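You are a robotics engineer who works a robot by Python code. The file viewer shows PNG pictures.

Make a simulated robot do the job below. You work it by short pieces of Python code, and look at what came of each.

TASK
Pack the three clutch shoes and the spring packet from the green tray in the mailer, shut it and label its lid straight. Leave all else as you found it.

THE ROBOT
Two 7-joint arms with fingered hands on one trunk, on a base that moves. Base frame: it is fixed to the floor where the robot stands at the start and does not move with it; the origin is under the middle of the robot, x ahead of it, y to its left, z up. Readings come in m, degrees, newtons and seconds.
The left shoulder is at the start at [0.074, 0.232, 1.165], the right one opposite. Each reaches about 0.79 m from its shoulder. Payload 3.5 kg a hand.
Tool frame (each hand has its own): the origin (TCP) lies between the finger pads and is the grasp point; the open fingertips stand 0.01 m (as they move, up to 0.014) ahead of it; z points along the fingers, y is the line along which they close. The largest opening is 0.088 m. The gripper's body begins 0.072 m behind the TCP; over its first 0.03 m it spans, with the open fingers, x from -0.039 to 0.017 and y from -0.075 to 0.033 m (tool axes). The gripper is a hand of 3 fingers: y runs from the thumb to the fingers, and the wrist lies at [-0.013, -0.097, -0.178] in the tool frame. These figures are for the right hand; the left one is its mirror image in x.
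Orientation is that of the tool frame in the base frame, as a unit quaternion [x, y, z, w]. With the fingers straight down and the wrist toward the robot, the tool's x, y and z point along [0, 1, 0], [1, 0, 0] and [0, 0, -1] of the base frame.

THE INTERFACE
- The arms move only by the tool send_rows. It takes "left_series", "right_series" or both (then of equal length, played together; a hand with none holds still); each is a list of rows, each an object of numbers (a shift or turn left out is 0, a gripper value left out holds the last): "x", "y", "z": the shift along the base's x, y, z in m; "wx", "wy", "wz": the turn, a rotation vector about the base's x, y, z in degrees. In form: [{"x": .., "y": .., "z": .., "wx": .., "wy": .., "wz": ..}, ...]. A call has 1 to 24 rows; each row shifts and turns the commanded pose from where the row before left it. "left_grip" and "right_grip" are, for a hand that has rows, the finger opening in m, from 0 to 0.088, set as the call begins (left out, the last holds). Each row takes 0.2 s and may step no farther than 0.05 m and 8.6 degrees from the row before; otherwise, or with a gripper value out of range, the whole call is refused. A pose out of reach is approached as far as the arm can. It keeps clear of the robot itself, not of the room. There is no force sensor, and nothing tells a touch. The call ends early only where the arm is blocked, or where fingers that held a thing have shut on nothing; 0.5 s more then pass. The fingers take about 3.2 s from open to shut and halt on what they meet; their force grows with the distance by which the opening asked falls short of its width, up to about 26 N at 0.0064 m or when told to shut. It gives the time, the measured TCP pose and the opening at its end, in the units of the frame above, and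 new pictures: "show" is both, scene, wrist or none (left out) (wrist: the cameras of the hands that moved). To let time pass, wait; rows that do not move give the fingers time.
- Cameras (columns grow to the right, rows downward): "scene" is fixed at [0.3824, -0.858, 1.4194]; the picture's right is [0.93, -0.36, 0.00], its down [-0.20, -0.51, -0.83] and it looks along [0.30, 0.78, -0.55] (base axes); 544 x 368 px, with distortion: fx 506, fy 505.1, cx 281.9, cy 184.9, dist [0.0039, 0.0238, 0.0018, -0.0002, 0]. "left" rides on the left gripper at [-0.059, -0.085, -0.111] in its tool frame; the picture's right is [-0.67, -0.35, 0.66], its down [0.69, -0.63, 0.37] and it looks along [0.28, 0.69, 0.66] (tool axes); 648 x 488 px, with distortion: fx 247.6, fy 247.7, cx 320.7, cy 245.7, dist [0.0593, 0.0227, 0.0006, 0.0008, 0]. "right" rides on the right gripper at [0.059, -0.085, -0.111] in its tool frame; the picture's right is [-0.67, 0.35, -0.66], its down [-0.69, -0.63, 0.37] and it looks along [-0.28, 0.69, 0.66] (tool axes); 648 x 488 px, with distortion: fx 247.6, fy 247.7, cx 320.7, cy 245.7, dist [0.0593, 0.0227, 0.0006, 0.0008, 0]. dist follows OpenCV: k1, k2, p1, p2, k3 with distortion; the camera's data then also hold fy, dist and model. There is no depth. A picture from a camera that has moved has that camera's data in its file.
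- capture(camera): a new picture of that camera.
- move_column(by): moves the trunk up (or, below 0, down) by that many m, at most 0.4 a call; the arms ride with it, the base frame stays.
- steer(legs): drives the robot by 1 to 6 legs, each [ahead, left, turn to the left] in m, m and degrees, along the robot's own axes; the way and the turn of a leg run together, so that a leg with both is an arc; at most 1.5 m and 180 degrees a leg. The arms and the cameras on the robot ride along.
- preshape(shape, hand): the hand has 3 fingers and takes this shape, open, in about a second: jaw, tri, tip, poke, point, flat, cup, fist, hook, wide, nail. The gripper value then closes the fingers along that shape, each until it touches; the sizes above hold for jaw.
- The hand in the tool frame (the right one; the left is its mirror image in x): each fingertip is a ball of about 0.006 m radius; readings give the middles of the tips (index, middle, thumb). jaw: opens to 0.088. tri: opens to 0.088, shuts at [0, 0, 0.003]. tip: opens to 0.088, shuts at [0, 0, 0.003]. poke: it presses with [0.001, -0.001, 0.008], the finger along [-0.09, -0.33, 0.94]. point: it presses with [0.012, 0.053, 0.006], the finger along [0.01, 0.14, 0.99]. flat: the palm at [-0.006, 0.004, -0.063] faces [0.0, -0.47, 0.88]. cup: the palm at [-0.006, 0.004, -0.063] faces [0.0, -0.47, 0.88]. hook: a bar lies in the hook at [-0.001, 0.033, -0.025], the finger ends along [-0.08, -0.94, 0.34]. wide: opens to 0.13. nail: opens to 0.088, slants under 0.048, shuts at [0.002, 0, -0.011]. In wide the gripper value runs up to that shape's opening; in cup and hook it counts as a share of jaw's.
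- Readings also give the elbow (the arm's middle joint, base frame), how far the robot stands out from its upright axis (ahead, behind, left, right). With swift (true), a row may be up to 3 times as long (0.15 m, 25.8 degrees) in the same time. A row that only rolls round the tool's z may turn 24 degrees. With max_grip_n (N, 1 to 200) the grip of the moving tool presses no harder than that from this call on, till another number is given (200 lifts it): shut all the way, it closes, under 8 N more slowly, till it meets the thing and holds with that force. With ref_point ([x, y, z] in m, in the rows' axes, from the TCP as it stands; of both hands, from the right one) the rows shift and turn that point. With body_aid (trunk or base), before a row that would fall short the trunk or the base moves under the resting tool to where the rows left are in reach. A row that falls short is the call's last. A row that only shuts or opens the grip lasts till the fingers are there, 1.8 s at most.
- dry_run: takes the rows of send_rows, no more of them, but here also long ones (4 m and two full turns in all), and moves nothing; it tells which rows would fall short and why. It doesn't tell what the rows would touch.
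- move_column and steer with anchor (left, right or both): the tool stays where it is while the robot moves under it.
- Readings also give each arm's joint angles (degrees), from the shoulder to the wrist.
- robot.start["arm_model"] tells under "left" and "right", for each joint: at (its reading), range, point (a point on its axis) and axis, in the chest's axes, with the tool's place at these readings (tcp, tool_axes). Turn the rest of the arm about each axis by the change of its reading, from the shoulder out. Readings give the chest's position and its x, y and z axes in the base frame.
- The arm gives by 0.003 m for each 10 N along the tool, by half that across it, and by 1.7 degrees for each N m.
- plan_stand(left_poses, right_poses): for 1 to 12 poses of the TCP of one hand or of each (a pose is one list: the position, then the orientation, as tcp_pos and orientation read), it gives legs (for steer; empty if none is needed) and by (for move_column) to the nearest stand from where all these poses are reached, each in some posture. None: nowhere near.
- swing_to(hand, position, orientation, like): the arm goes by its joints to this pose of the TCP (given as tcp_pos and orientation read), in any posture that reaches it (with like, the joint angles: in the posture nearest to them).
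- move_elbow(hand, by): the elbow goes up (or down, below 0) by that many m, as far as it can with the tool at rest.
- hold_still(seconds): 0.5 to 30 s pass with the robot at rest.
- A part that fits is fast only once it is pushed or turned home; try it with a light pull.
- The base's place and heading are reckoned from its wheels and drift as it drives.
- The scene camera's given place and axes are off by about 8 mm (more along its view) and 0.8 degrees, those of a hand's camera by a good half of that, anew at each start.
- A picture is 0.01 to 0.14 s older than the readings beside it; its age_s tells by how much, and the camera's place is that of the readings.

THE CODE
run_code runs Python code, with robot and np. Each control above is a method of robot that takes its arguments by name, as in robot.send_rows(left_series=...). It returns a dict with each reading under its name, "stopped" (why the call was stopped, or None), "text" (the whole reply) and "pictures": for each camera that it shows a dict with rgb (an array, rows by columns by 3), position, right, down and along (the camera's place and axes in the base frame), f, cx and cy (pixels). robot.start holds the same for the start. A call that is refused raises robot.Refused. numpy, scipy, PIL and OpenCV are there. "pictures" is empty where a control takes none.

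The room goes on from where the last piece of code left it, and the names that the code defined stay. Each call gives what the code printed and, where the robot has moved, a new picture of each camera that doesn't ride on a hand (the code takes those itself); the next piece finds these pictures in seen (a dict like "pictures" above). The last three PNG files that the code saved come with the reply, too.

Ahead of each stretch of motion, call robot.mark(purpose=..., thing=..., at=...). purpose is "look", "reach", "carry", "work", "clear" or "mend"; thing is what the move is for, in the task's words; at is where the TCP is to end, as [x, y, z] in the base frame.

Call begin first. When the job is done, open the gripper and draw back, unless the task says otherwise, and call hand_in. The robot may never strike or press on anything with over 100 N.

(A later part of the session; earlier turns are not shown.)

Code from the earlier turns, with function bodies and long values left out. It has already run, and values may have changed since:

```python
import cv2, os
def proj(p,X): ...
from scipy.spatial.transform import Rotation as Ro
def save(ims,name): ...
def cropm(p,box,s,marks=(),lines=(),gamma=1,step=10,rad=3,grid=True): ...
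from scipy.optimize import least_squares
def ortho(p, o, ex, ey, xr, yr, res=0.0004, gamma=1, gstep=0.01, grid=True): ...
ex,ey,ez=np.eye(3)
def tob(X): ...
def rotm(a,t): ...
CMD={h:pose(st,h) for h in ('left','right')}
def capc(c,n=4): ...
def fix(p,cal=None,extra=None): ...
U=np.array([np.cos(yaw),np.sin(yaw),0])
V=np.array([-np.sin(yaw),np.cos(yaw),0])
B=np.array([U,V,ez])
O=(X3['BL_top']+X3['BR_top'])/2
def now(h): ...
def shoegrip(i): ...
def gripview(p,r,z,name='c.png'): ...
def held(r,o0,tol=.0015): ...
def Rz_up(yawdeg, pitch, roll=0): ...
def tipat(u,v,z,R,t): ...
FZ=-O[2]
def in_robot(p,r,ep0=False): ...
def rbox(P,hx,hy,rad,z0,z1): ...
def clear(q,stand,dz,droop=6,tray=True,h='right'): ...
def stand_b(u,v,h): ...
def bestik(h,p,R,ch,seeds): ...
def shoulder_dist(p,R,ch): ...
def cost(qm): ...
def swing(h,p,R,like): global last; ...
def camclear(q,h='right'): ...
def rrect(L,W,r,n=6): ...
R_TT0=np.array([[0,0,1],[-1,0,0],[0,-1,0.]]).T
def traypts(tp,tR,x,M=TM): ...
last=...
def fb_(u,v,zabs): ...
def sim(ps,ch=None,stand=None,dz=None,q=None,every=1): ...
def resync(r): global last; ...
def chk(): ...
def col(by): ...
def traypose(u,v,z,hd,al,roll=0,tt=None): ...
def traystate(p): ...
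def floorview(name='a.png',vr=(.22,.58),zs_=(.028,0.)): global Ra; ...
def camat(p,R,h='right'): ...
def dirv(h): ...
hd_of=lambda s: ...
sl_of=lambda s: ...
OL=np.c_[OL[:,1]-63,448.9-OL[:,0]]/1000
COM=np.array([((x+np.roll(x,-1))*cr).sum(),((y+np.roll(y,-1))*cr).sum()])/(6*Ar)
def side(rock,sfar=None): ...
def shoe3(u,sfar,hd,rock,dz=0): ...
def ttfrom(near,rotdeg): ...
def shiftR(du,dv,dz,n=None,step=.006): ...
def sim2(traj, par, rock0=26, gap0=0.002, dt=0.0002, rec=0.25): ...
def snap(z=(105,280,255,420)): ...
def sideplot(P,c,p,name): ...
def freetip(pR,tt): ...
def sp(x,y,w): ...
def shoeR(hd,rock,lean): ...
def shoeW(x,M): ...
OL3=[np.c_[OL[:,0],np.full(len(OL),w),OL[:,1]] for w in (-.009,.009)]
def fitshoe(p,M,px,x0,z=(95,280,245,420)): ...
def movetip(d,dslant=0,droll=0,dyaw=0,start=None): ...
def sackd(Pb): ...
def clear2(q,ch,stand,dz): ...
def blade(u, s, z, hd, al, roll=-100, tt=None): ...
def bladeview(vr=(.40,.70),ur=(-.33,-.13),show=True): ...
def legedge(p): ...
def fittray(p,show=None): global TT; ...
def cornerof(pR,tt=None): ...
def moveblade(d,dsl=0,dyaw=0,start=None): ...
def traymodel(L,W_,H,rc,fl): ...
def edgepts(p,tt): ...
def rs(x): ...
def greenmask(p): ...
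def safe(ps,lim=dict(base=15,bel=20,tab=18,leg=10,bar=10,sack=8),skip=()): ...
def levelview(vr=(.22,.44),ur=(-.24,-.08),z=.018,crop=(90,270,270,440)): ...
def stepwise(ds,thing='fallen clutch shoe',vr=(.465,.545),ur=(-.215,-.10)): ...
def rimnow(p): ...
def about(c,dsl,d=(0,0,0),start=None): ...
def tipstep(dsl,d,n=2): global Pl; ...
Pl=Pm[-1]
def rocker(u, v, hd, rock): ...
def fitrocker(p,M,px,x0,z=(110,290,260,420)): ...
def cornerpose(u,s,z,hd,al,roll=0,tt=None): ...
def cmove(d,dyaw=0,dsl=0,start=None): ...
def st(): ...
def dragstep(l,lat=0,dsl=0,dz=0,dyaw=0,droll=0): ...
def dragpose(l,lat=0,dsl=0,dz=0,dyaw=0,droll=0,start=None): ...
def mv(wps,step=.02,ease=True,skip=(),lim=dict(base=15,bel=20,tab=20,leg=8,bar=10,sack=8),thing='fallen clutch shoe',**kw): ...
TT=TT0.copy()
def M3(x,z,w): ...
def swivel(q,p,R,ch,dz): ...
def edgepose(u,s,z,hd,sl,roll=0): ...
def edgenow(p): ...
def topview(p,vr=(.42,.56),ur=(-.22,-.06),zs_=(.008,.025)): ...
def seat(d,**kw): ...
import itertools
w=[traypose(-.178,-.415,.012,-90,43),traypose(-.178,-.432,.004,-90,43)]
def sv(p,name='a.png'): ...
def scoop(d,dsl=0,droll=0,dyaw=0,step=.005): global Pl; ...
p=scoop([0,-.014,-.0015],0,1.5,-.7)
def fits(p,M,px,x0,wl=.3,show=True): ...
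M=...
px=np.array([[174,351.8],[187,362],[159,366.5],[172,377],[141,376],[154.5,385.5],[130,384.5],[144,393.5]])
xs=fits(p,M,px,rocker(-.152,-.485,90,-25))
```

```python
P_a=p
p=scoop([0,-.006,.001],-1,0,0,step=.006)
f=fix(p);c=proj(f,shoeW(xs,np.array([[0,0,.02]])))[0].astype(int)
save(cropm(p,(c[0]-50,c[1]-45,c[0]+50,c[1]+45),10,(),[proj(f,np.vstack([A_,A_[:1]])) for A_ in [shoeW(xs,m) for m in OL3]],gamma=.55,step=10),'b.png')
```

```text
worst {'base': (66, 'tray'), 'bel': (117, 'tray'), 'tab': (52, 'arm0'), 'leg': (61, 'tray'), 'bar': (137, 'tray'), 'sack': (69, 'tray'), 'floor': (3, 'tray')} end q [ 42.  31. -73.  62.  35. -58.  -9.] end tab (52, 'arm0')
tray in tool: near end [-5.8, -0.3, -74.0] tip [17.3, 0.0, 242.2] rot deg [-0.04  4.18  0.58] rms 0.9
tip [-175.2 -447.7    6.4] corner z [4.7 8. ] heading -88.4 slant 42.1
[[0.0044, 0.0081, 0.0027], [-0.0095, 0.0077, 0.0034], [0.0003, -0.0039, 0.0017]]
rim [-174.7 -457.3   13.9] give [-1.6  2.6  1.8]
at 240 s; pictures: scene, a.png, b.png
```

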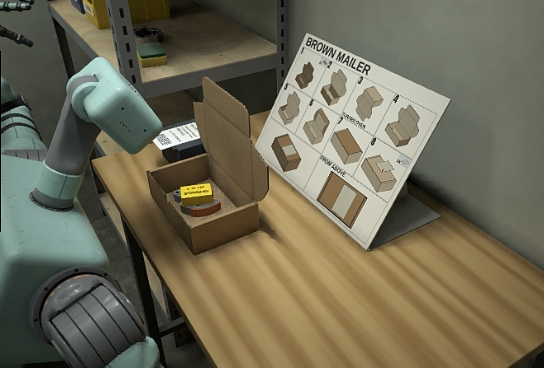

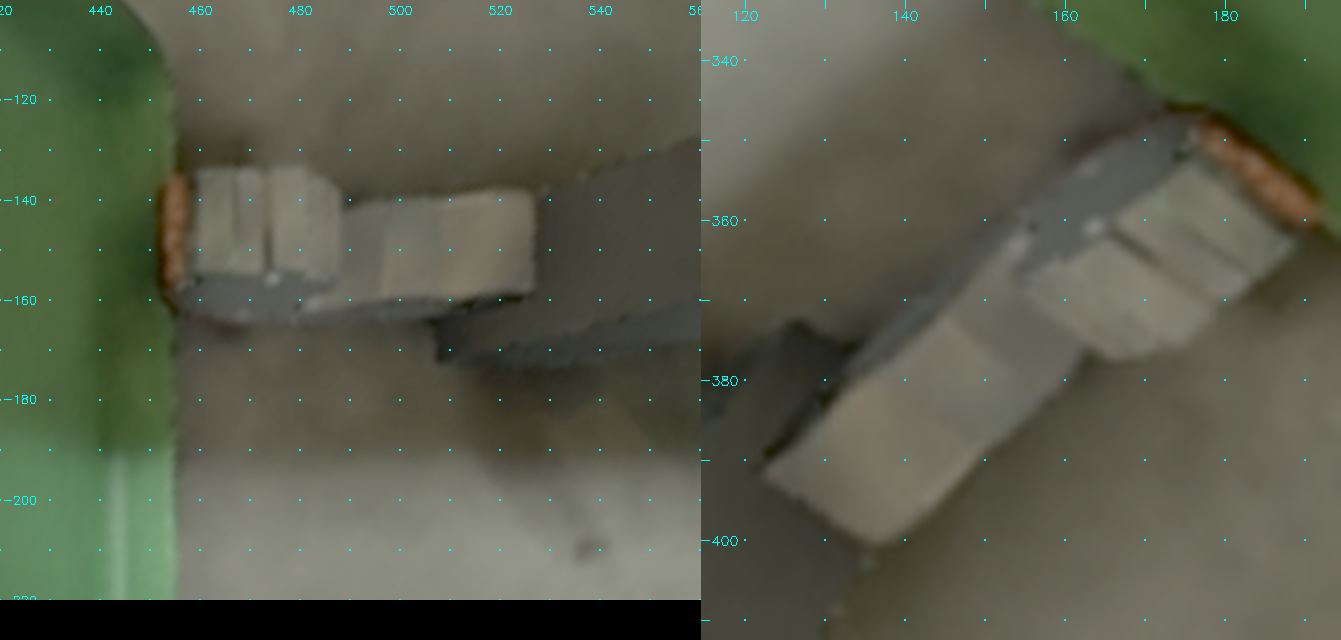

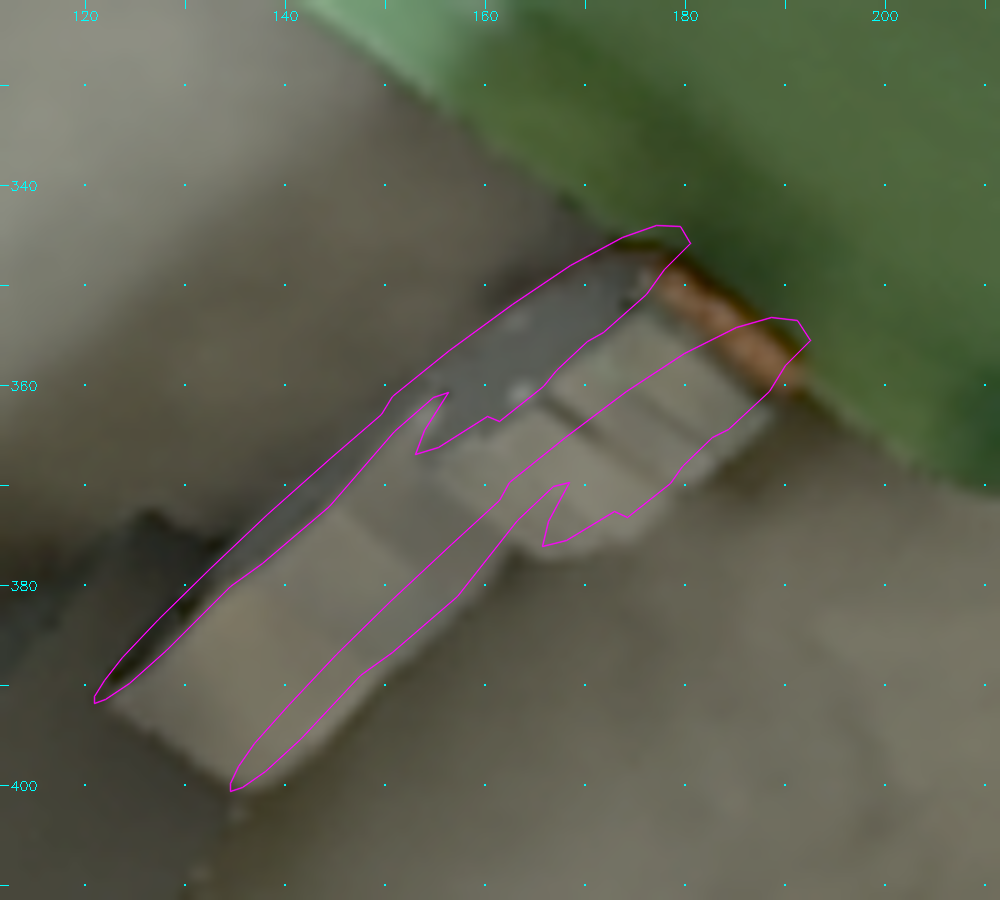

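```python
P_b=p
par=np.array(list(itertools.product((.25,.35,.5,.8),(.25,.35,.5,.8),(.012,),(0,-.002))))
for prof in ([42,42,41,40,39,38,38,38,38,38],[42,40,37,35,33,33,33,33,33,33]):
    gaps=[.066,.058,.05,.044,.038,.033,.029,.025,.021,.017]
    traj=[(0,.069,0,42)];t=0
    for g_,sl in zip(gaps,prof): t+=(traj[-1][1]-g_)/.025;traj.append((round(t,2),g_,0,sl))
    out,Fm=sim5(traj,par,flip=-1,rock0=22,gap0=.0)
    print('gaps',gaps)
    for i in range(len(par)): print(par[i,[0,1,3]],' '.join('%3d/%3d/%d'%tuple(o[i]) for o in out),round(Fm[i],1))
```

```text
]  18/-24/0  24/-17/1  29/ -9/4  33/ -3/6  37/  1/8  23/  7/10  26/ 11/12  29/ 15/13  33/ 19/15  36/ 23/17 0.7
[ 0.25   0.35  -0.002]  18/-26/0  24/-19/1  29/-11/4  33/ -5/6  37/  0/8  24/  5/10  27/ 10/11  30/ 14/13  34/ 17/15  37/ 21/16 0.7
[0.25 0.5  0.  ]  18/-24/0  24/-17/1  29/ -9/4  33/ -3/6  37/  1/8  35/  6/9  27/ 11/11  30/ 15/13  33/ 19/15  37/ 23/16 0.7
[ 0.25   0.5   -0.002]  18/-26/0  24/-19/1  29/-11/4  33/ -5/6  37/  0/8  39/  4/9  29/ 10/11  32/ 14/12  35/ 17/14  39/ 21/16 0.7
[0.25 0.8  0.  ]  18/-24/0  24/-17/1  29/ -9/4  33/ -3/6  37/  1/8  40/  6/9  42/  9/10  33/ 15/11  37/ 19/13  40/ 22/15 0.7
[ 0.25   0.8   -0.002]  18/-26/0  24/-19/1  29/-11/4  33/ -5/6  37/  0/8  40/  4/9  42/  8/10  34/ 13/11  38/ 17/13  42/ 21/15 0.7
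[0.35 0.25 0.  ]  17/-24/0  24/-17/1  29/ -9/4  33/ -4/6  28/  2/9  22/  7/11  25/ 11/13  28/ 15/14  31/ 19/16  34/ 23/17 0.9
[ 0.35   0.25  -0.002]  18/-26/0  24/-19/1  29/-11/4  33/ -5/6  36/  0/8  22/  5/10  26/ 10/12  29/ 14/14  32/ 18/15  35/ 21/17 0.9
[0.35 0.35 0.  ]  17/-24/0  24/-17/1  29/ -9/4  33/ -4/6  37/  1/8  24/  7/10  27/ 11/12  30/ 15/13  33/ 19/15  36/ 23/16 0.9
[ 0.35   0.35  -0.002]  18/-26/0  24/-19/1  29/-11/4  33/ -5/6  37/  0/8  24/  6/10  27/ 10/11  30/ 14/13  33/ 17/15  37/ 21/16 0.9
[0.35 0.5  0.  ]  17/-24/0  24/-17/1  29/ -9/4  33/ -4/6  37/  1/8  38/  6/9  28/ 11/11  31/ 15/12  35/ 19/14  38/ 22/16 0.9
[ 0.35   0.5   -0.002]  18/-26/0  24/-19/1  29/-11/4  33/ -5/6  37/  0/8  39/  4/9  29/  9/10  32/ 13/12  35/ 17/14  39/ 21/16 0.9
[0.35 0.8  0.  ]  17/-24/0  24/-17/1  29/ -9/4  33/ -4/6  37/  1/8  39/  6/9  41/  9/10  33/ 15/12  36/ 19/13  40/ 22/15 1.0
[ 0.35   0.8   -0.002]  18/-26/0  24/-19/1  29/-11/4  33/ -5/6  37/  0/8  40/  4/9  42/  8/10  34/ 13/11  37/ 17/13  41/ 21/15 0.9
[0.5  0.25 0.  ]  17/-24/0  23/-18/1  29/-10/4  33/ -4/6  26/  2/9  21/  7/11  24/ 11/13  27/ 15/14  31/ 19/16  34/ 23/17 1.4
[ 0.5    0.25  -0.002]  17/-26/0  24/-19/1  29/-11/4  33/ -6/6  35/  0/8  22/  5/11  25/ 10/12  28/ 14/14  32/ 18/15  35/ 21/17 1.3
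[0.5  0.35 0.  ]  17/-24/0  23/-18/1  29/-10/4  33/ -4/6  36/  1/7  23/  8/11  27/ 11/12  30/ 15/13  33/ 19/15  37/ 23/16 1.4
[ 0.5    0.35  -0.002]  17/-26/0  23/-19/1  29/-11/4  33/ -6/6  36/  0/7  26/  6/10  27/ 10/11  30/ 14/13  34/ 17/14  37/ 21/16 1.3
[0.5 0.5 0. ]  17/-24/0  23/-18/1  29/-10/4  33/ -4/6  36/  1/7  39/  5/9  27/ 11/11  31/ 15/13  34/ 19/14  38/ 23/16 1.4
[ 0.5    0.5   -0.002]  17/-26/0  23/-19/1  29/-11/4  33/ -6/6  36/  0/7  39/  4/9  28/  9/11  32/ 13/12  35/ 17/14  38/ 21/16 1.3
[0.5 0.8 0. ]  17/-24/0  23/-18/1  29/-10/4  33/ -4/6  36/  1/7  39/  5/9  41/  9/10  33/ 15/11  37/ 19/13  40/ 22/15 1.4
[ 0.5    0.8   -0.002]  17/-26/0  23/-19/1  29/-11/4  33/ -6/6  36/  0/7  39/  4/9  41/  7/10  33/ 13/11  37/ 17/13  40/ 21/15 1.4
[0.8  0.25 0.  ]  17/-24/0  21/-21/0  27/-12/3  32/ -5/5  25/  1/9  20/  7/11  23/ 11/13  27/ 15/15  30/ 19/16  33/ 23/18 7.0
[ 0.8    0.25  -0.002]  17/-26/0  21/-23/0  27/-14/3  32/ -7/5  33/ -1/7  21/  5/11  24/  9/13  27/ 14/14  31/ 18/16  34/ 21/17 6.6
[0.8  0.35 0.  ]  17/-24/0  21/-21/0  27/-12/3  32/ -5/5  35/  0/7  33/  5/9  26/ 11/12  29/ 15/13  32/ 19/15  36/ 23/17 7.0
[ 0.8    0.35  -0.002]  17/-26/0  21/-23/0  27/-14/3  32/ -7/5  36/ -1/7  35/  3/9  26/  9/11  30/ 13/13  33/ 17/15  36/ 21/16 6.6
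[0.8 0.5 0. ]  17/-24/0  21/-21/0  27/-12/3  32/ -5/5  35/  0/7  38/  4/9  40/  8/10  32/ 14/11  36/ 19/13  39/ 22/15 7.0
[ 0.8    0.5   -0.002]  17/-26/0  21/-23/0  27/-14/3  32/ -7/5  35/ -1/7  38/  3/9  40/  6/10  32/ 12/11  36/ 17/13  40/ 21/15 6.6
[0.8 0.8 0. ]  17/-24/0  21/-21/0  27/-12/3  32/ -5/5  35/  0/7  38/  4/9  40/  8/10  34/ 14/10  38/ 18/12  42/ 22/14 7.0
[ 0.8    0.8   -0.002]  17/-26/0  21/-23/0  27/-14/3  32/ -7/5  35/ -1/7  38/  3/9  40/  6/10  34/ 12/10  38/ 17/12  42/ 20/14 6.6
gaps [0.066, 0.058, 0.05, 0.044, 0.038, 0.033, 0.029, 0.025, 0.021, 0.017]
[0.25 0.25 0.  ]  18/-24/0  24/-17/1  30/ -9/4  34/ -4/6  33/  2/9  14/  7/11  17/ 11/12  20/ 15/14  23/ 19/16  25/ 23/17 0.7
[ 0.25   0.25  -0.002]  18/-26/0  24/-19/1  30/-11/4  34/ -5/6  37/  0/8  17/  6/11  19/  9/12  22/ 14/13  25/ 18/15  28/ 22/16 0.7
[0.25 0.35 0.  ]  18/-24/0  24/-17/1  30/ -9/4  34/ -4/6  38/  1/8  18/  8/11  19/ 11/12  22/ 15/13  25/ 19/15  27/ 23/16 0.7
[ 0.25   0.35  -0.002]  18/-26/0  24/-19/1  30/-11/4  34/ -5/6  38/  0/8  17/  7/11  20/  9/11  22/ 14/13  25/ 18/15  28/ 22/16 0.7
[0.25 0.5  0.  ]  18/-24/0  24/-17/1  30/ -9/4  34/ -4/6  38/  1/8  37/  6/10  21/ 11/11  24/ 15/12  27/ 19/14  30/ 23/15 0.7
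[ 0.25   0.5   -0.002]  18/-26/0  24/-19/1  30/-11/4  34/ -5/6  38/  0/8  40/  4/9  22/  9/11  25/ 14/12  28/ 18/14  31/ 22/15 0.7
[0.25 0.8  0.  ]  18/-24/0  24/-17/1  30/ -9/4  34/ -4/6  38/  1/8  40/  6/9  43/  9/11  27/ 15/11  30/ 19/13  33/ 23/14 0.7
[ 0.25   0.8   -0.002]  18/-26/0  24/-19/1  30/-11/4  34/ -5/6  38/  0/8  41/  4/9  43/  8/11  28/ 14/11  31/ 18/12  34/ 21/14 0.7
[0.35 0.25 0.  ]  17/-24/0  24/-17/1  30/ -9/4  34/ -4/6  32/  2/9  15/  7/11  17/ 11/12  20/ 15/14  23/ 19/15  26/ 23/17 0.9
[ 0.35   0.25  -0.002]  18/-26/0  24/-19/1  30/-11/4  34/ -5/6  37/  0/8  17/  6/11  19/  9/12  22/ 14/13  25/ 18/15  27/ 22/16 0.9
[0.35 0.35 0.  ]  17/-24/0  24/-17/1  30/ -9/4  34/ -4/6  37/  1/8  18/  9/10  19/ 11/12  22/ 15/13  25/ 19/15  28/ 23/16 0.9
[ 0.35   0.35  -0.002]  18/-26/0  24/-19/1  30/-11/4  34/ -5/6  38/  0/8  18/  8/11  20/  9/11  23/ 14/13  26/ 18/14  28/ 22/16 0.9
[0.35 0.5  0.  ]  17/-24/0  24/-17/1  30/ -9/4  34/ -4/6  37/  1/8  39/  6/9  22/ 11/11  24/ 15/12  27/ 19/14  30/ 23/15 1.0
[ 0.35   0.5   -0.002]  18/-26/0  24/-19/1  30/-11/4  34/ -5/6  38/  0/8  40/  4/9  23/ 10/11  25/ 14/12  28/ 18/13  31/ 22/15 0.9
[0.35 0.8  0.  ]  17/-24/0  24/-17/1  30/ -9/4  34/ -4/6  37/  1/8  40/  6/9  42/  9/11  26/ 15/11  29/ 19/13  32/ 23/14 1.0
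[ 0.35   0.8   -0.002]  18/-26/0  24/-19/1  30/-11/4  34/ -5/6  38/  0/8  40/  4/9  43/  8/11  28/ 14/11  31/ 18/12  34/ 21/14 0.9
[0.5  0.25 0.  ]  17/-24/0  24/-18/1  29/-10/4  33/ -4/6  31/  1/9  14/  7/11  17/ 11/12  20/ 15/14  23/ 19/15  26/ 23/17 1.4
[ 0.5    0.25  -0.002]  17/-26/0  24/-19/1  29/-11/4  33/ -6/6  37/  0/8  17/  6/11  19/  9/12  22/ 13/13  24/ 18/15  27/ 22/16 1.3
[0.5  0.35 0.  ]  17/-24/0  24/-18/1  29/-10/4  33/ -4/6  37/  1/8  18/  9/11  20/ 11/11  22/ 15/13  25/ 19/15  28/ 23/16 1.4
[ 0.5    0.35  -0.002]  17/-26/0  24/-19/1  29/-11/4  33/ -6/6  37/  0/8  23/  7/10  20/  9/11  23/ 14/13  26/ 18/14  29/ 22/16 1.3
[0.5 0.5 0. ]  17/-24/0  24/-18/1  29/-10/4  33/ -4/6  37/  1/8  40/  5/9  22/ 12/11  25/ 15/12  28/ 19/13  31/ 23/15 1.4
[ 0.5    0.5   -0.002]  17/-26/0  24/-19/1  29/-11/4  33/ -6/6  37/  0/8  40/  4/9  29/ 10/10  26/ 14/12  29/ 18/13  32/ 22/14 1.3
[0.5 0.8 0. ]  17/-24/0  24/-18/1  29/-10/4  33/ -4/6  37/  1/8  40/  5/9  42/  9/10  27/ 15/11  30/ 19/13  33/ 23/14 1.4
[ 0.5    0.8   -0.002]  17/-26/0  24/-19/1  29/-11/4  33/ -6/6  37/  0/8  40/  4/9  42/  7/10  28/ 13/11  31/ 18/12  34/ 21/14 1.4
[0.8  0.25 0.  ]  17/-24/0  21/-21/0  27/-12/3  32/ -5/6  32/  0/8  13/  6/11  16/ 11/12  19/ 15/14  22/ 19/16  25/ 23/17 7.0
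[ 0.8    0.25  -0.002]  17/-26/0  21/-23/0  28/-14/3  32/ -7/6  36/ -1/8  15/  5/11  17/  9/12  20/ 13/14  23/ 18/15  26/ 22/17 6.6
[0.8  0.35 0.  ]  17/-24/0  21/-21/0  27/-12/3  32/ -5/6  36/  0/8  32/  5/10  19/ 11/11  22/ 15/13  25/ 19/14  28/ 23/16 7.0
[ 0.8    0.35  -0.002]  17/-26/0  21/-23/0  28/-14/3  32/ -7/6  36/ -1/8  34/  3/9  20/  9/11  23/ 13/13  26/ 18/14  29/ 22/16 6.6
[0.8 0.5 0. ]  17/-24/0  21/-21/0  27/-12/3  32/ -5/6  36/  0/8  39/  4/9  41/  8/10  24/ 14/12  27/ 19/14  30/ 23/15 7.0
[ 0.8    0.5   -0.002]  17/-26/0  21/-23/0  28/-14/3  32/ -7/6  36/ -1/8  39/  3/9  41/  6/10  28/ 14/11  29/ 17/13  32/ 21/14 6.6
[0.8 0.8 0. ]  17/-24/0  21/-21/0  27/-12/3  32/ -5/6  36/  0/8  39/  4/9  41/  8/10  33/ 14/10  29/ 19/13  32/ 23/14 7.0
[ 0.8    0.8   -0.002]  17/-26/0  21/-23/0  28/-14/3  32/ -7/6  36/ -1/8  39/  3/9  41/  6/10  32/ 13/10  30/ 17/12  33/ 21/14 6.6
at 240 s; pictures: none, as the robot has not moved
```

```python
p=scoop([0,-.014,.0005],-5,.5,-.8,step=.008)
```

```text
worst {'base': (66, 'tray'), 'bel': (113, 'h6'), 'tab': (52, 'arm0'), 'leg': (49, 'tray'), 'bar': (132, 'tray'), 'sack': (69, 'tray'), 'floor': (1, 'tray')} end q [ 43.  23. -72.  50.  32. -58.  -9.] end tab (53, 'arm0')
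tray in tool: near end [-5.0, 0.5, -73.7] tip [13.3, -1.2, 242.8] rot deg [0.3  3.3  0.13] rms 0.9
tip [-171.8 -463.     6.1] corner z [4.6 7.5] heading -88.9 slant 36.8
[[0.0044, 0.0081, 0.0027], [-0.0095, 0.0077, 0.0034], [0.0003, -0.0039, 0.0017]]
rim [-171.4 -471.8   14.5] give [-1.3  2.   1. ]
at 242 s; pictures: scene, a.png
```

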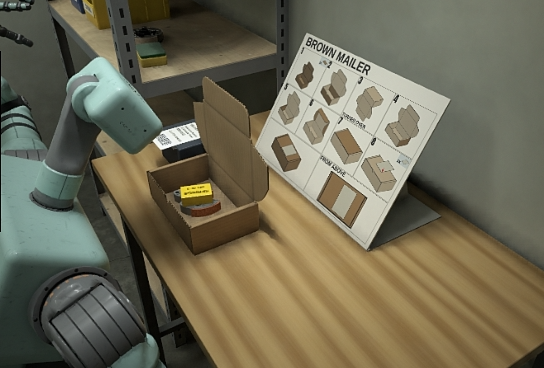

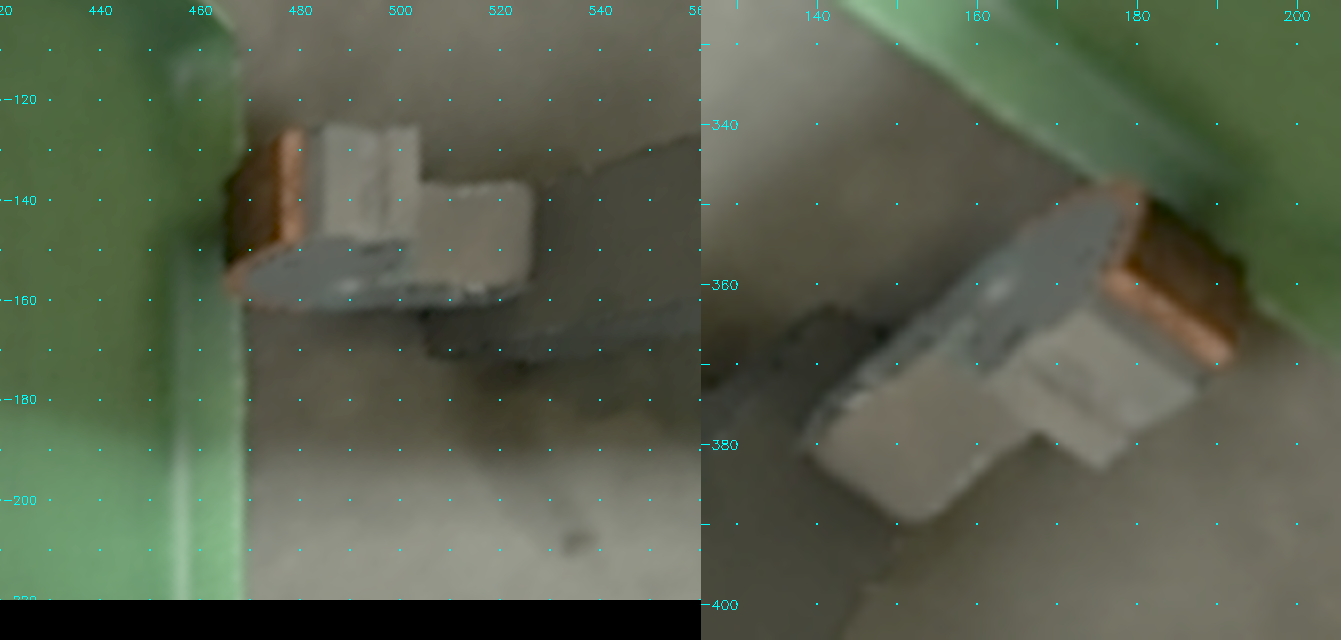

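```python
P_c=p
M=np.array([M3(36.5,13.4,.009),M3(36.5,13.4,-.009),M3(20,28.9,.009),M3(20,28.9,-.009),M3(35,19.4,.009),M3(35,19.4,-.009),M3(-35.5,33,.01),M3(-35,39.9,.01),M3(-35,39.9,-.01)])
px=np.array([[177.5,357.8],[192.3,367.7],[162,372],[176,383],[173.5,363],[188,373.5],[145,374],[138.5,380.5],[152,389.5]])
xs2=fits(p,M,px,rocker(-.152,-.495,90,-40))
save(cropm(p,(125,335,205,400),12,(),(),gamma=.5,step=10),'a.png')
```

```text
shoe [-0.148, -0.4673, 0.0151, 89.6295, -40.3063, -0.0508] res [ 1.6 -0.   0.2 -0.  -0.7  0.4 -0.8 -0.9  0.1  0.4 -0.7 -0.1 -0.7  0.
 -0.  -0.1  1.1  0.3 -0. ]
max s 522.3 min z 3.5 com [-148.1 -481.    25.6]
at 242 s; pictures: b.png, a.png
```

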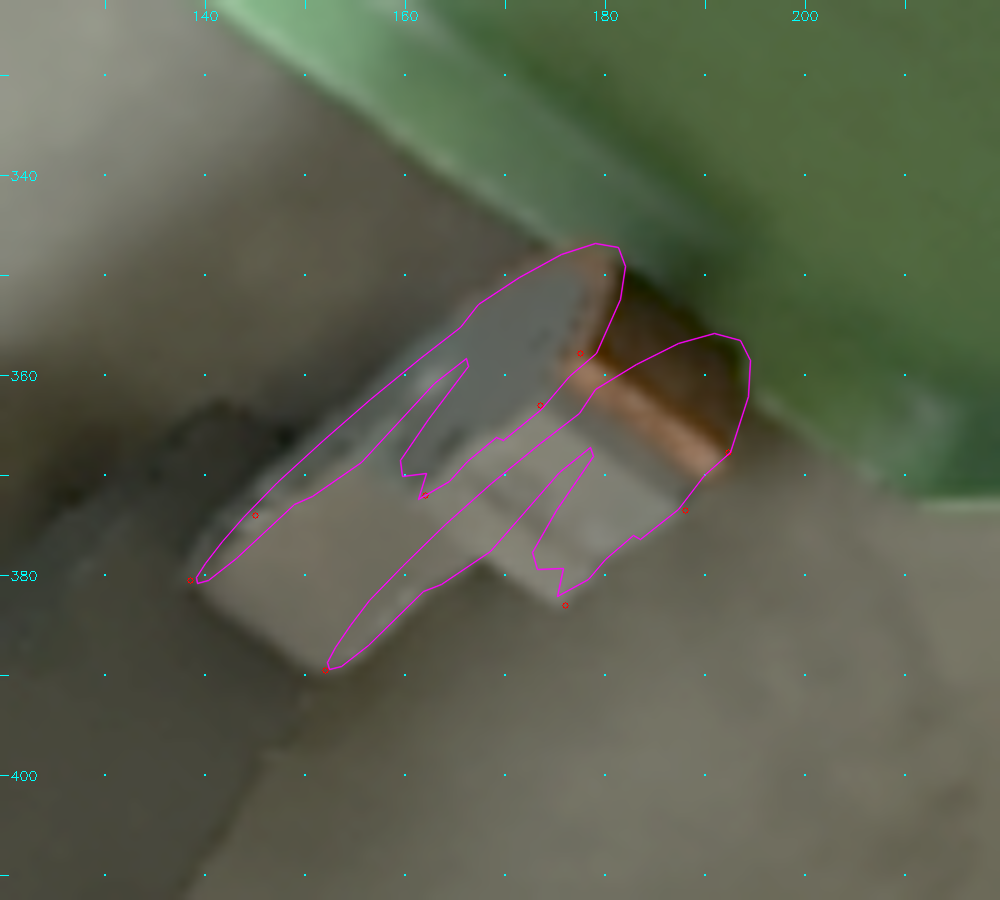

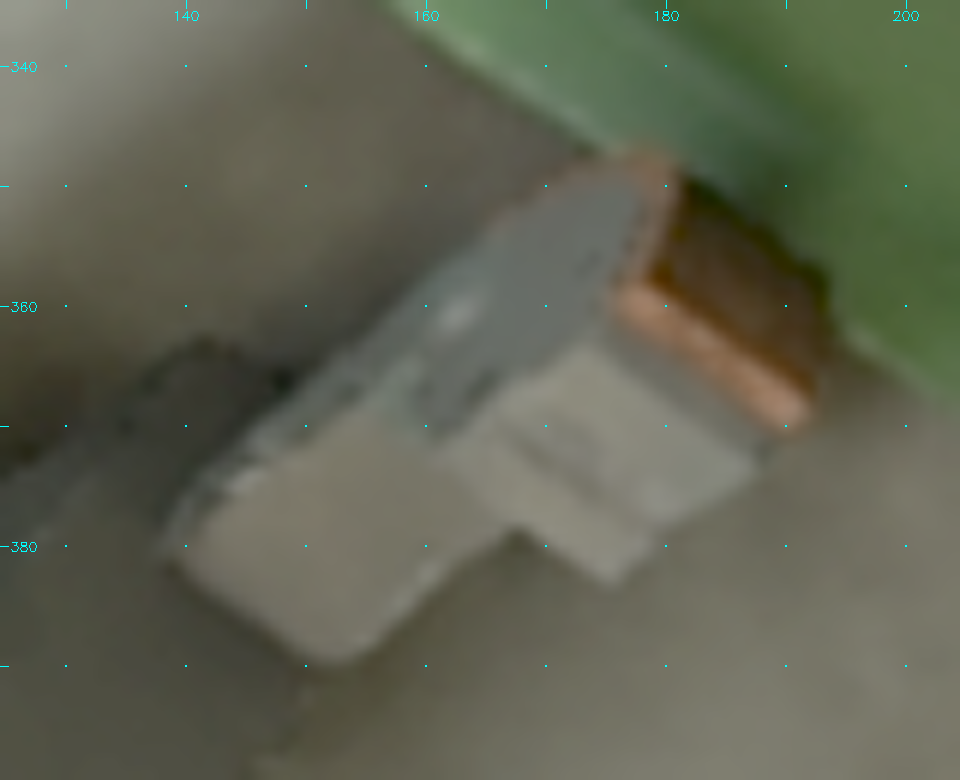

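```python
p=scoop([-.002,-.012,0],-2.5,.5,-.3,step=.006)
```

```text
worst {'base': (66, 'tray'), 'bel': (103, 'arm0'), 'tab': (52, 'arm0'), 'leg': (36, 'tray'), 'bar': (125, 'tray'), 'sack': (69, 'tray'), 'floor': (3, 'tray')} end q [ 44.  20. -73.  42.  31. -56.  -8.] end tab (52, 'arm0')
tray in tool: near end [-4.6, 0.0, -73.5] tip [11.8, 0.4, 243.1] rot deg [-0.1   2.98 -0.88] rms 0.92
tip [-172.1 -475.1    6. ] corner z [4.4 7.6] heading -88.4 slant 34.4
[[0.0044, 0.0081, 0.0027], [-0.01, 0.0081, 0.0023], [-0.0011, -0.004, 0.0023]]
rim [-171.7 -483.6   14.7] give [-3.2  1.2  1.5]
at 243 s; pictures: scene, a.png
```

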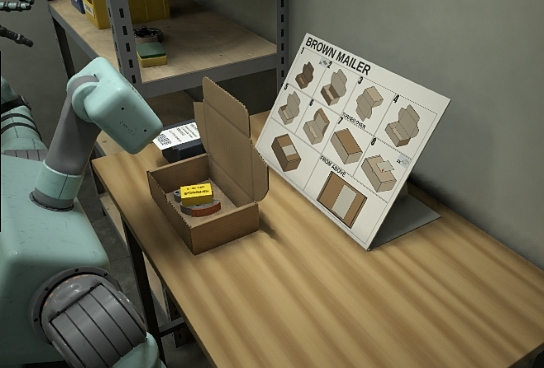

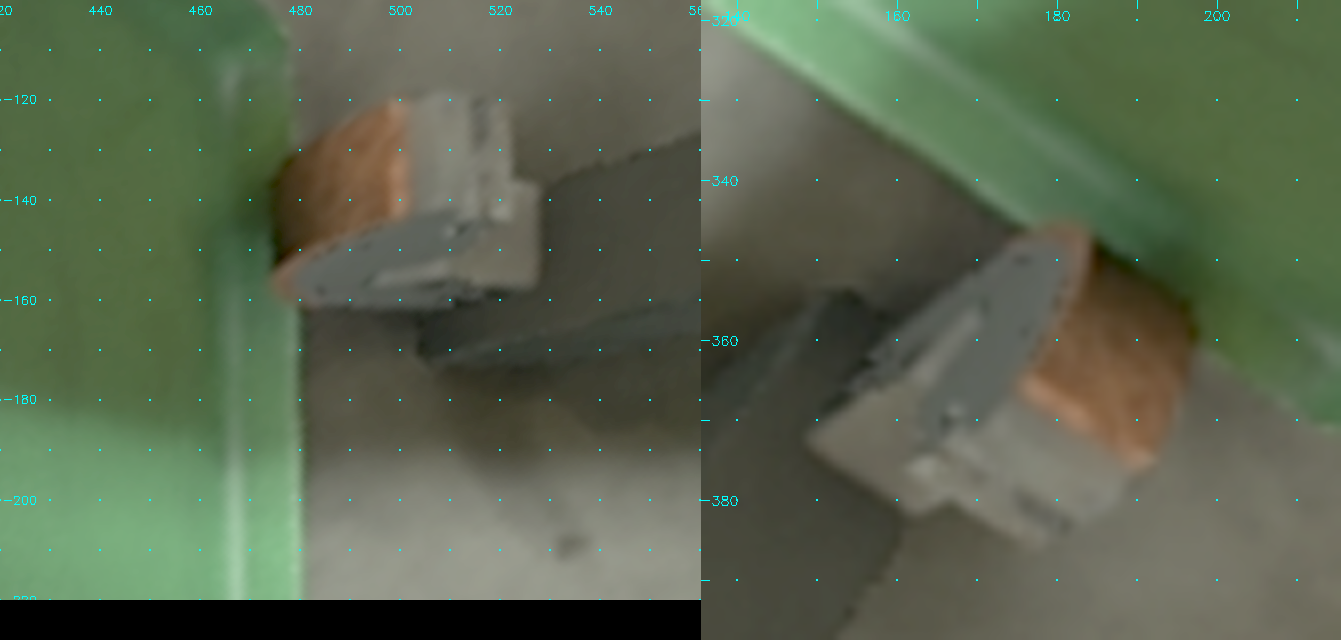

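```python
P_d=p
M=np.array([M3(36.5,13.4,.009),M3(36.5,13.4,-.009),M3(20,28.9,.009),M3(20,28.9,-.009),M3(-33,39.7,.01),M3(-33,39.7,-.01)])
px=np.array([[176.8,363.8],[192.8,374.7],[163,375],[177.5,386],[148.5,372.3],[162,382]])
xs3=fits(p,M,px,rocker(-.152,-.495,90,-50))
def sideplot(xl,rims,name='a.png'):
    a=np.full((900,1100,3),255,np.uint8);T=lambda s,z:(int((s-.42)*1e4),int(850-z*1e4))
    cv2.line(a,T(.42,0),T(.53,0),(0,0,0));cv2.line(a,T(.522,0),T(.522,.085),(0,0,0))
    for x,r,c in zip(xl,rims,[(255,0,0),(0,150,0),(0,0,255),(200,0,200),(0,180,180)]):
        W=(shoeW(x,np.c_[OL[:,0],0*OL[:,0],OL[:,1]])-O)@B.T;cm=tob(shoeW(x,np.array([[COM[0],0,COM[1]]]))[0])
        cv2.polylines(a,[np.array([T(-w[1],w[2]-FZ) for w in W])],True,c);cv2.circle(a,T(-cm[1],cm[2]-FZ),5,c,-1);r=tob(r);cv2.circle(a,T(-r[1],r[2]-FZ),8,c,1)
    save(a,name)
sideplot([xs,xs2,xs3],[fb_(-.17,-.4544,.015),fb_(-.17,-.4718,.0145),fb_(-.17,-.4836,.0147)])
```

```text
shoe [-0.1498, -0.4639, 0.0278, 89.2125, -49.5686, 0.042] res [ 1.6  0.3 -0.2 -0.3 -0.9  0.5 -1.  -0.6 -0.2  0.1  0.8  0.   0. ]
max s 518.6 min z 12.3 com [-150.  -479.1   35.9]
at 243 s; pictures: b.png, a.png
```

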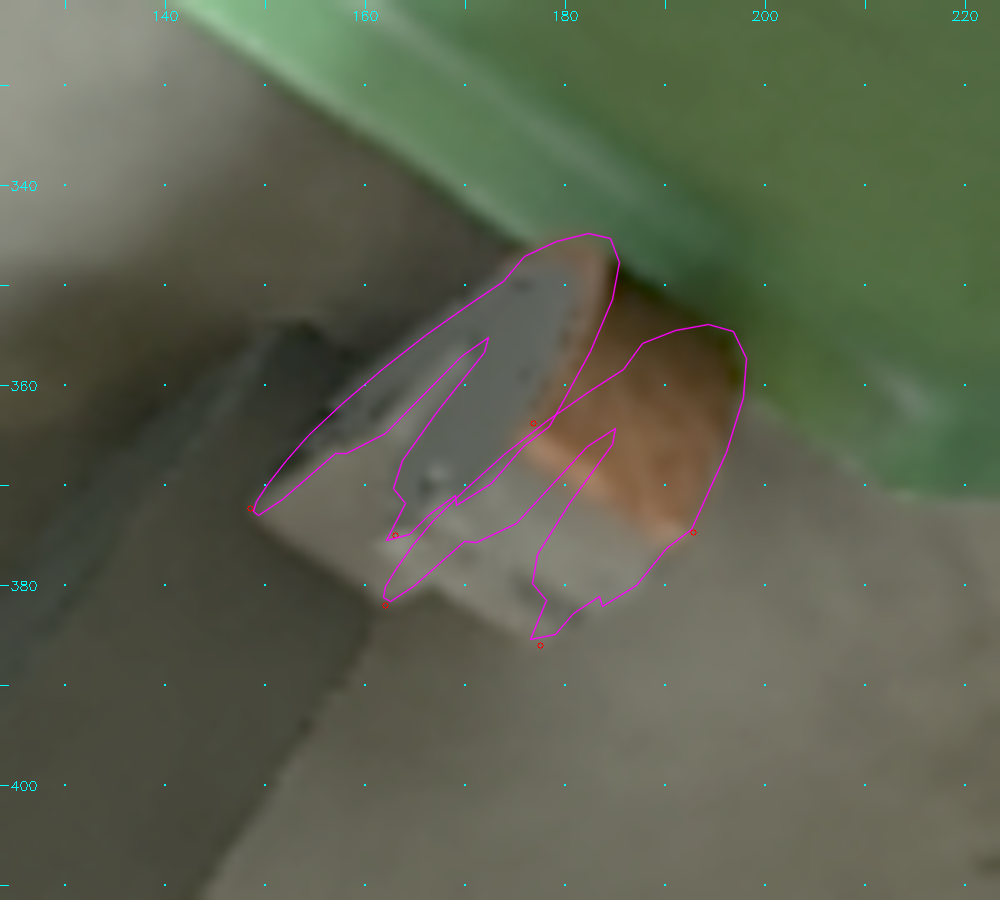

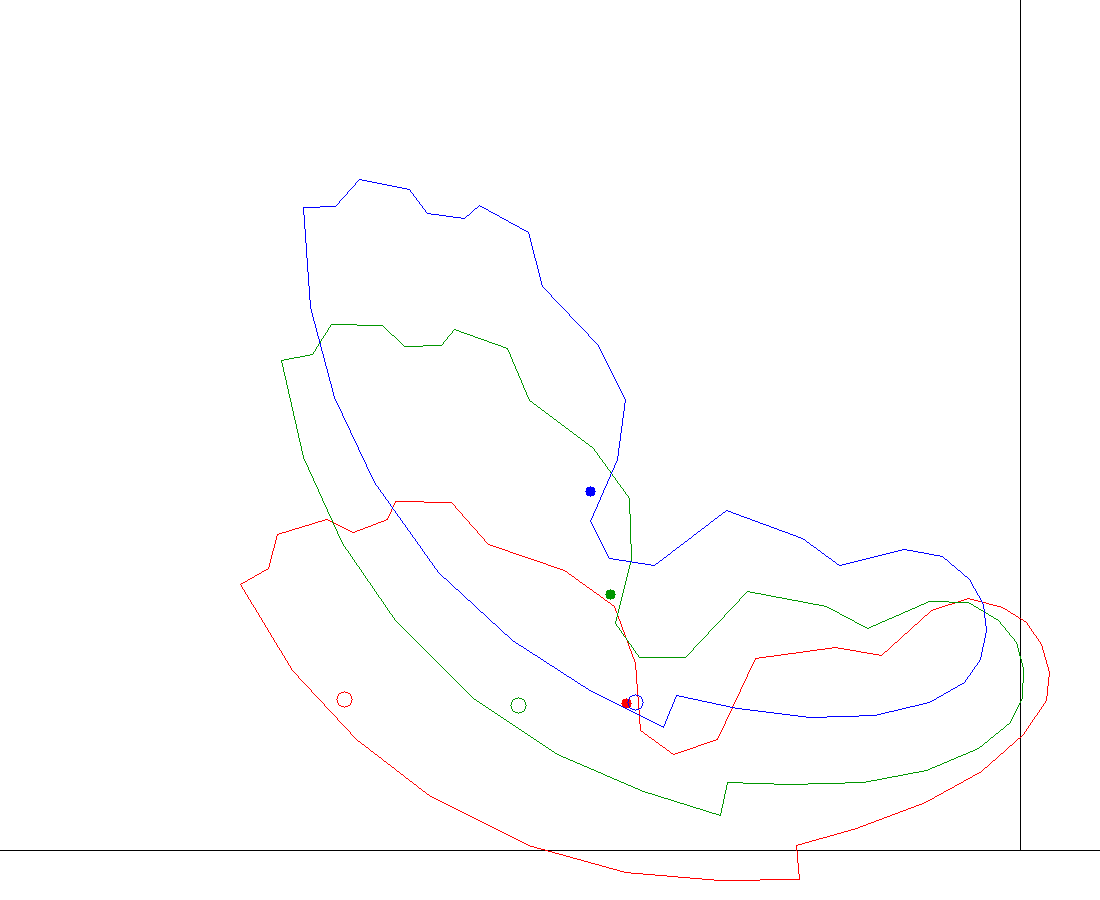

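```python
p=scoop([-.001,-.008,0],-.3,.3,0,step=.004)
```

```text
worst {'base': (68, 'h6'), 'bel': (104, 'arm0'), 'tab': (52, 'arm0'), 'leg': (29, 'tray'), 'bar': (123, 'tray'), 'sack': (69, 'tray'), 'floor': (1, 'tray')} end q [ 44.  20. -73.  42.  31. -55.  -8.] end tab (53, 'arm0')
tray in tool: near end [-4.4, 0.4, -74.5] tip [10.5, -1.1, 242.1] rot deg [ 0.23  2.69 -1.45] rms 0.91
tip [-171.8 -479.5    6.7] corner z [5.1 8.3] heading -88.2 slant 34.2
[[0.0043, 0.0067, 0.0029], [-0.0103, 0.0076, 0.0024], [0.0004, -0.0046, 0.001]]
rim [-171.3 -487.9   15.5] give [-1.9  4.   1.7]
at 243 s; pictures: scene, a.png
```

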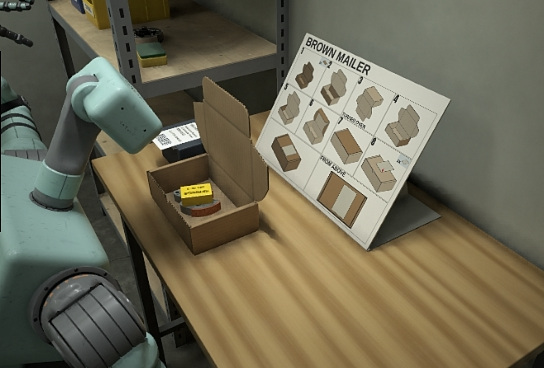

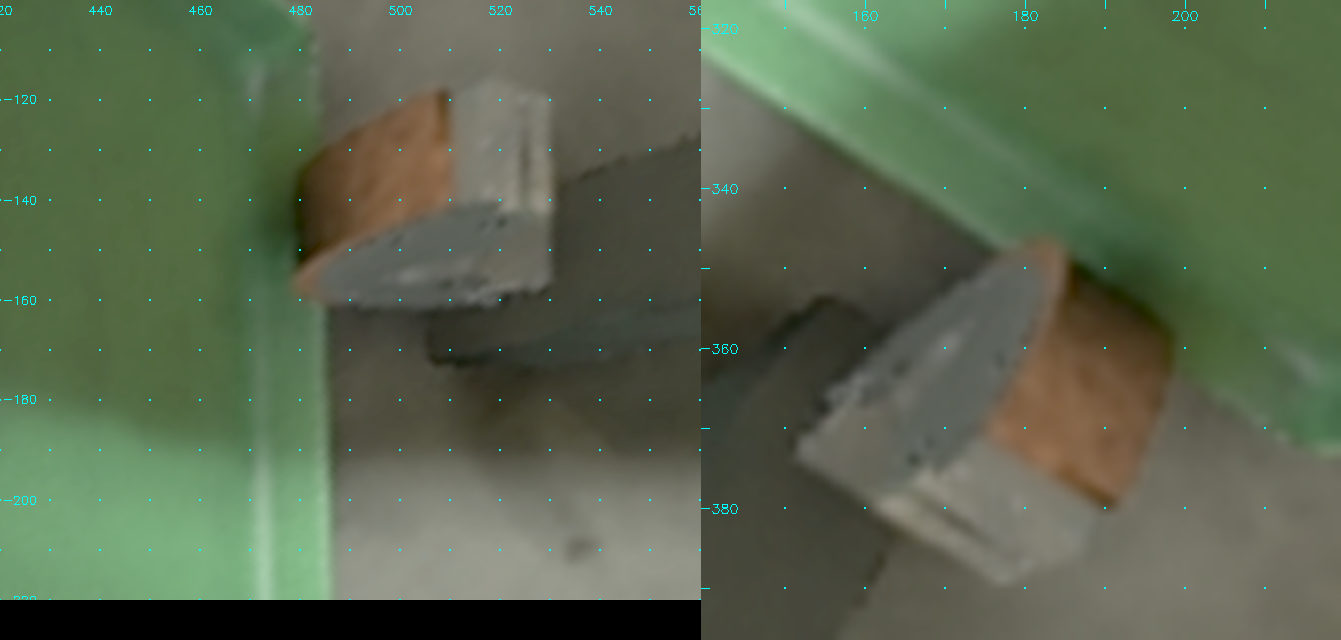

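```python
P_e=p
p=scoop([-.001,-.007,.001],0,0,0,step=.004)
```

```text
worst {'base': (72, 'h6'), 'bel': (107, 'arm0'), 'tab': (53, 'arm0'), 'leg': (22, 'tray'), 'bar': (118, 'tray'), 'sack': (68, 'tray'), 'floor': (4, 'tray')} end q [ 43.  21. -73.  43.  31. -55.  -8.] end tab (53, 'arm0')
tray in tool: near end [-4.3, 0.6, -73.8] tip [10.0, -1.4, 242.9] rot deg [ 0.34  2.6  -1.16] rms 0.9
tip [-172.9 -489.9    5.8] corner z [4.5 7.2] heading -88.3 slant 34.2
[[0.004, 0.0082, 0.0032], [-0.0103, 0.0076, 0.0024], [0.0004, -0.0046, 0.001]]
rim [-172.5 -498.3   14.6] give [-3.   0.8  0.4]
at 244 s; pictures: scene, a.png
```

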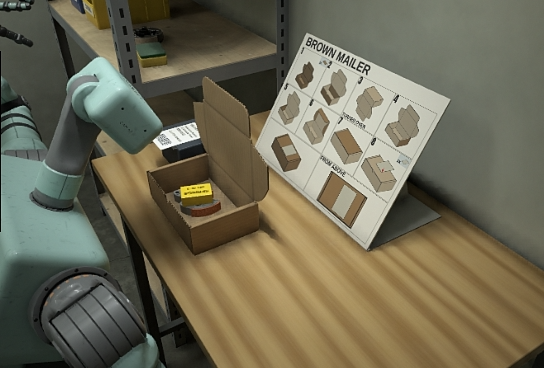

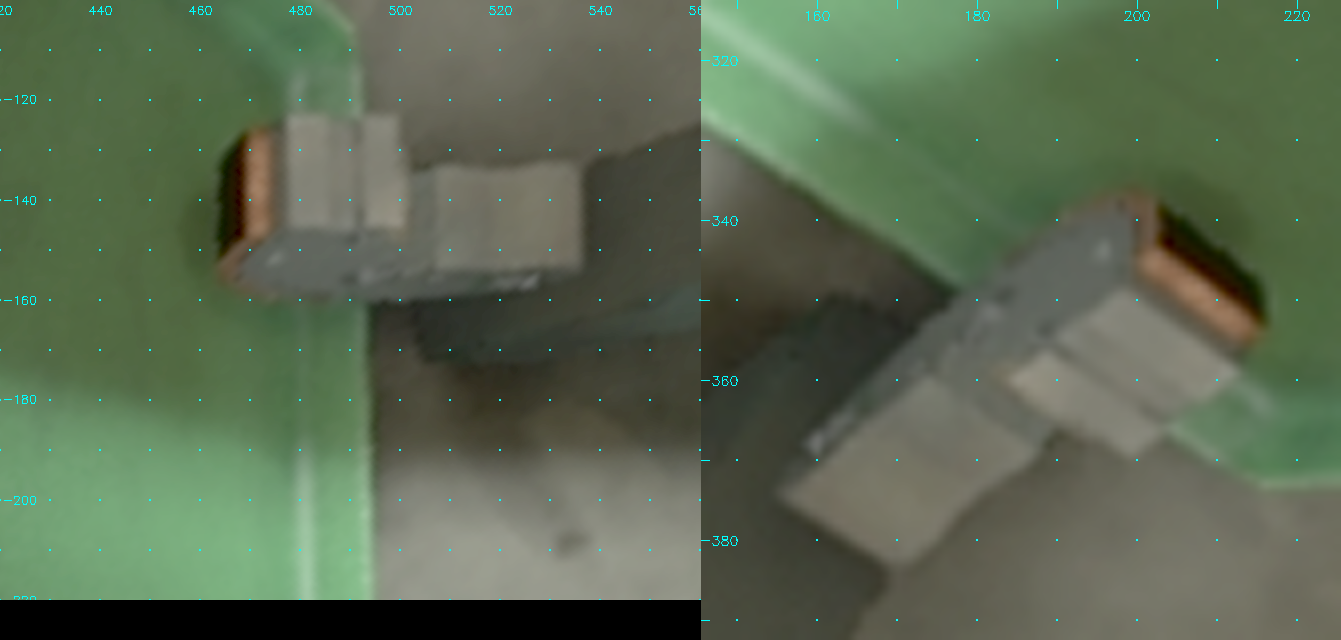

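```python
P_f=p
def tcpturn(dp,droll=0,d=(0,0,0),dyaw=0,start=None):
    p_,R_=start or CMD['right'];ax=R_@(Ro.from_rotvec(TT[3:]).as_matrix()@R_TT0)[:,0];hz=np.cross(ez,ax);hz/=np.linalg.norm(hz)
    return p_+U*d[0]+V*d[1]+ez*d[2],rotm(ez,np.radians(dyaw))@rotm(hz,np.radians(dp))@rotm(ax,np.radians(droll))@R_
def after():
    global Pl
    Pl=capc('right',10);fittray(Pl);traystate(Pl);print(last['right_fingertips'],last['right_joint angles']);sv(Pl);return Pl
mv([tcpturn(-2.5,-2,(0,.001,0))],n=3,ease=False,skip=[('leg','tray')]);p=after()
```

```text
worst {'base': (72, 'h6'), 'bel': (99, 'arm0'), 'tab': (52, 'arm0'), 'leg': (17, 'tray'), 'bar': (112, 'tray'), 'sack': (66, 'tray'), 'floor': (7, 'tray')} end q [ 44.  19. -73.  38.  32. -57. -10.] end tab (52, 'arm0')
tray in tool: near end [-4.5, -1.1, -73.3] tip [11.2, 7.8, 243.1] rot deg [-1.6   2.83  0.54] rms 0.9
tip [-174.  -490.2    5.9] corner z [4.2 7.6] heading -88.2 slant 33.6
[[0.0045, 0.009, 0.0032], [-0.0102, 0.0089, 0.0027], [0.0004, -0.0046, 0.001]] [44.1, 20.1, -74.0, 42.0, 31.9, -58.6, -8.3]
rim [-173.5 -498.5   14.8] give [-2.9  0.6 -0.7]
at 245 s; pictures: scene, a.png
```

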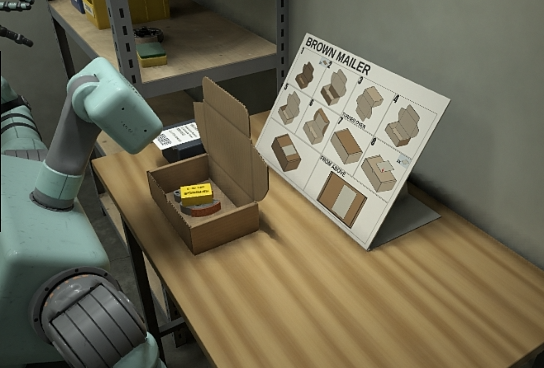

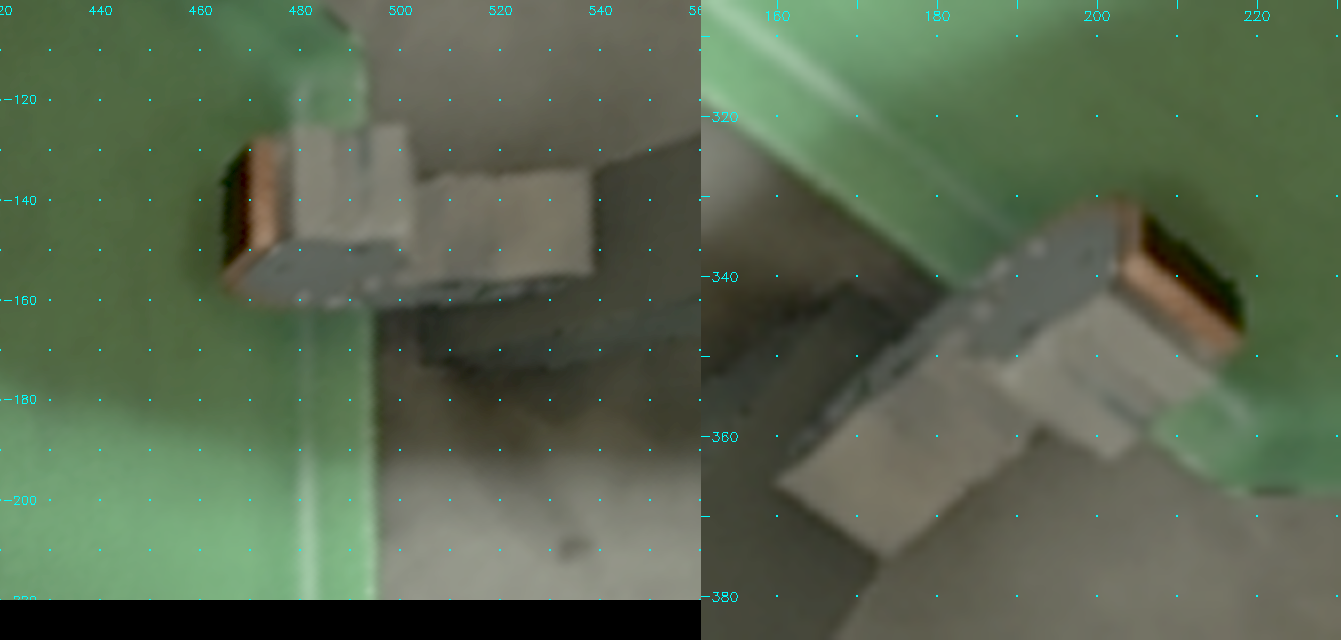

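```python
mv([tcpturn(-2,-2,(0,.001,0))],n=2,ease=False,skip=[('leg','tray')]);p=after()
```

```text
worst {'base': (71, 'h6'), 'bel': (91, 'arm0'), 'tab': (51, 'arm0'), 'leg': (18, 'tray'), 'bar': (113, 'tray'), 'sack': (65, 'tray'), 'floor': (7, 'tray')} end q [ 45.  16. -74.  34.  33. -58. -12.] end tab (51, 'arm0')
tray in tool: near end [-4.7, -1.6, -72.4] tip [12.8, 12.8, 243.7] rot deg [-2.55  3.21  2.15] rms 0.97
tip [-175.6 -490.4    7.3] corner z [4.8 9.8] heading -88.4 slant 33.0
[[0.0034, 0.0092, 0.004], [-0.0102, 0.0089, 0.0027], [0.0008, -0.0034, 0.001]] [44.8, 18.2, -74.0, 38.9, 33.5, -59.8, -10.8]
rim [-175.1 -498.6   16.3] give [-2.1  2.   0.2]
at 246 s; pictures: scene, a.png
```

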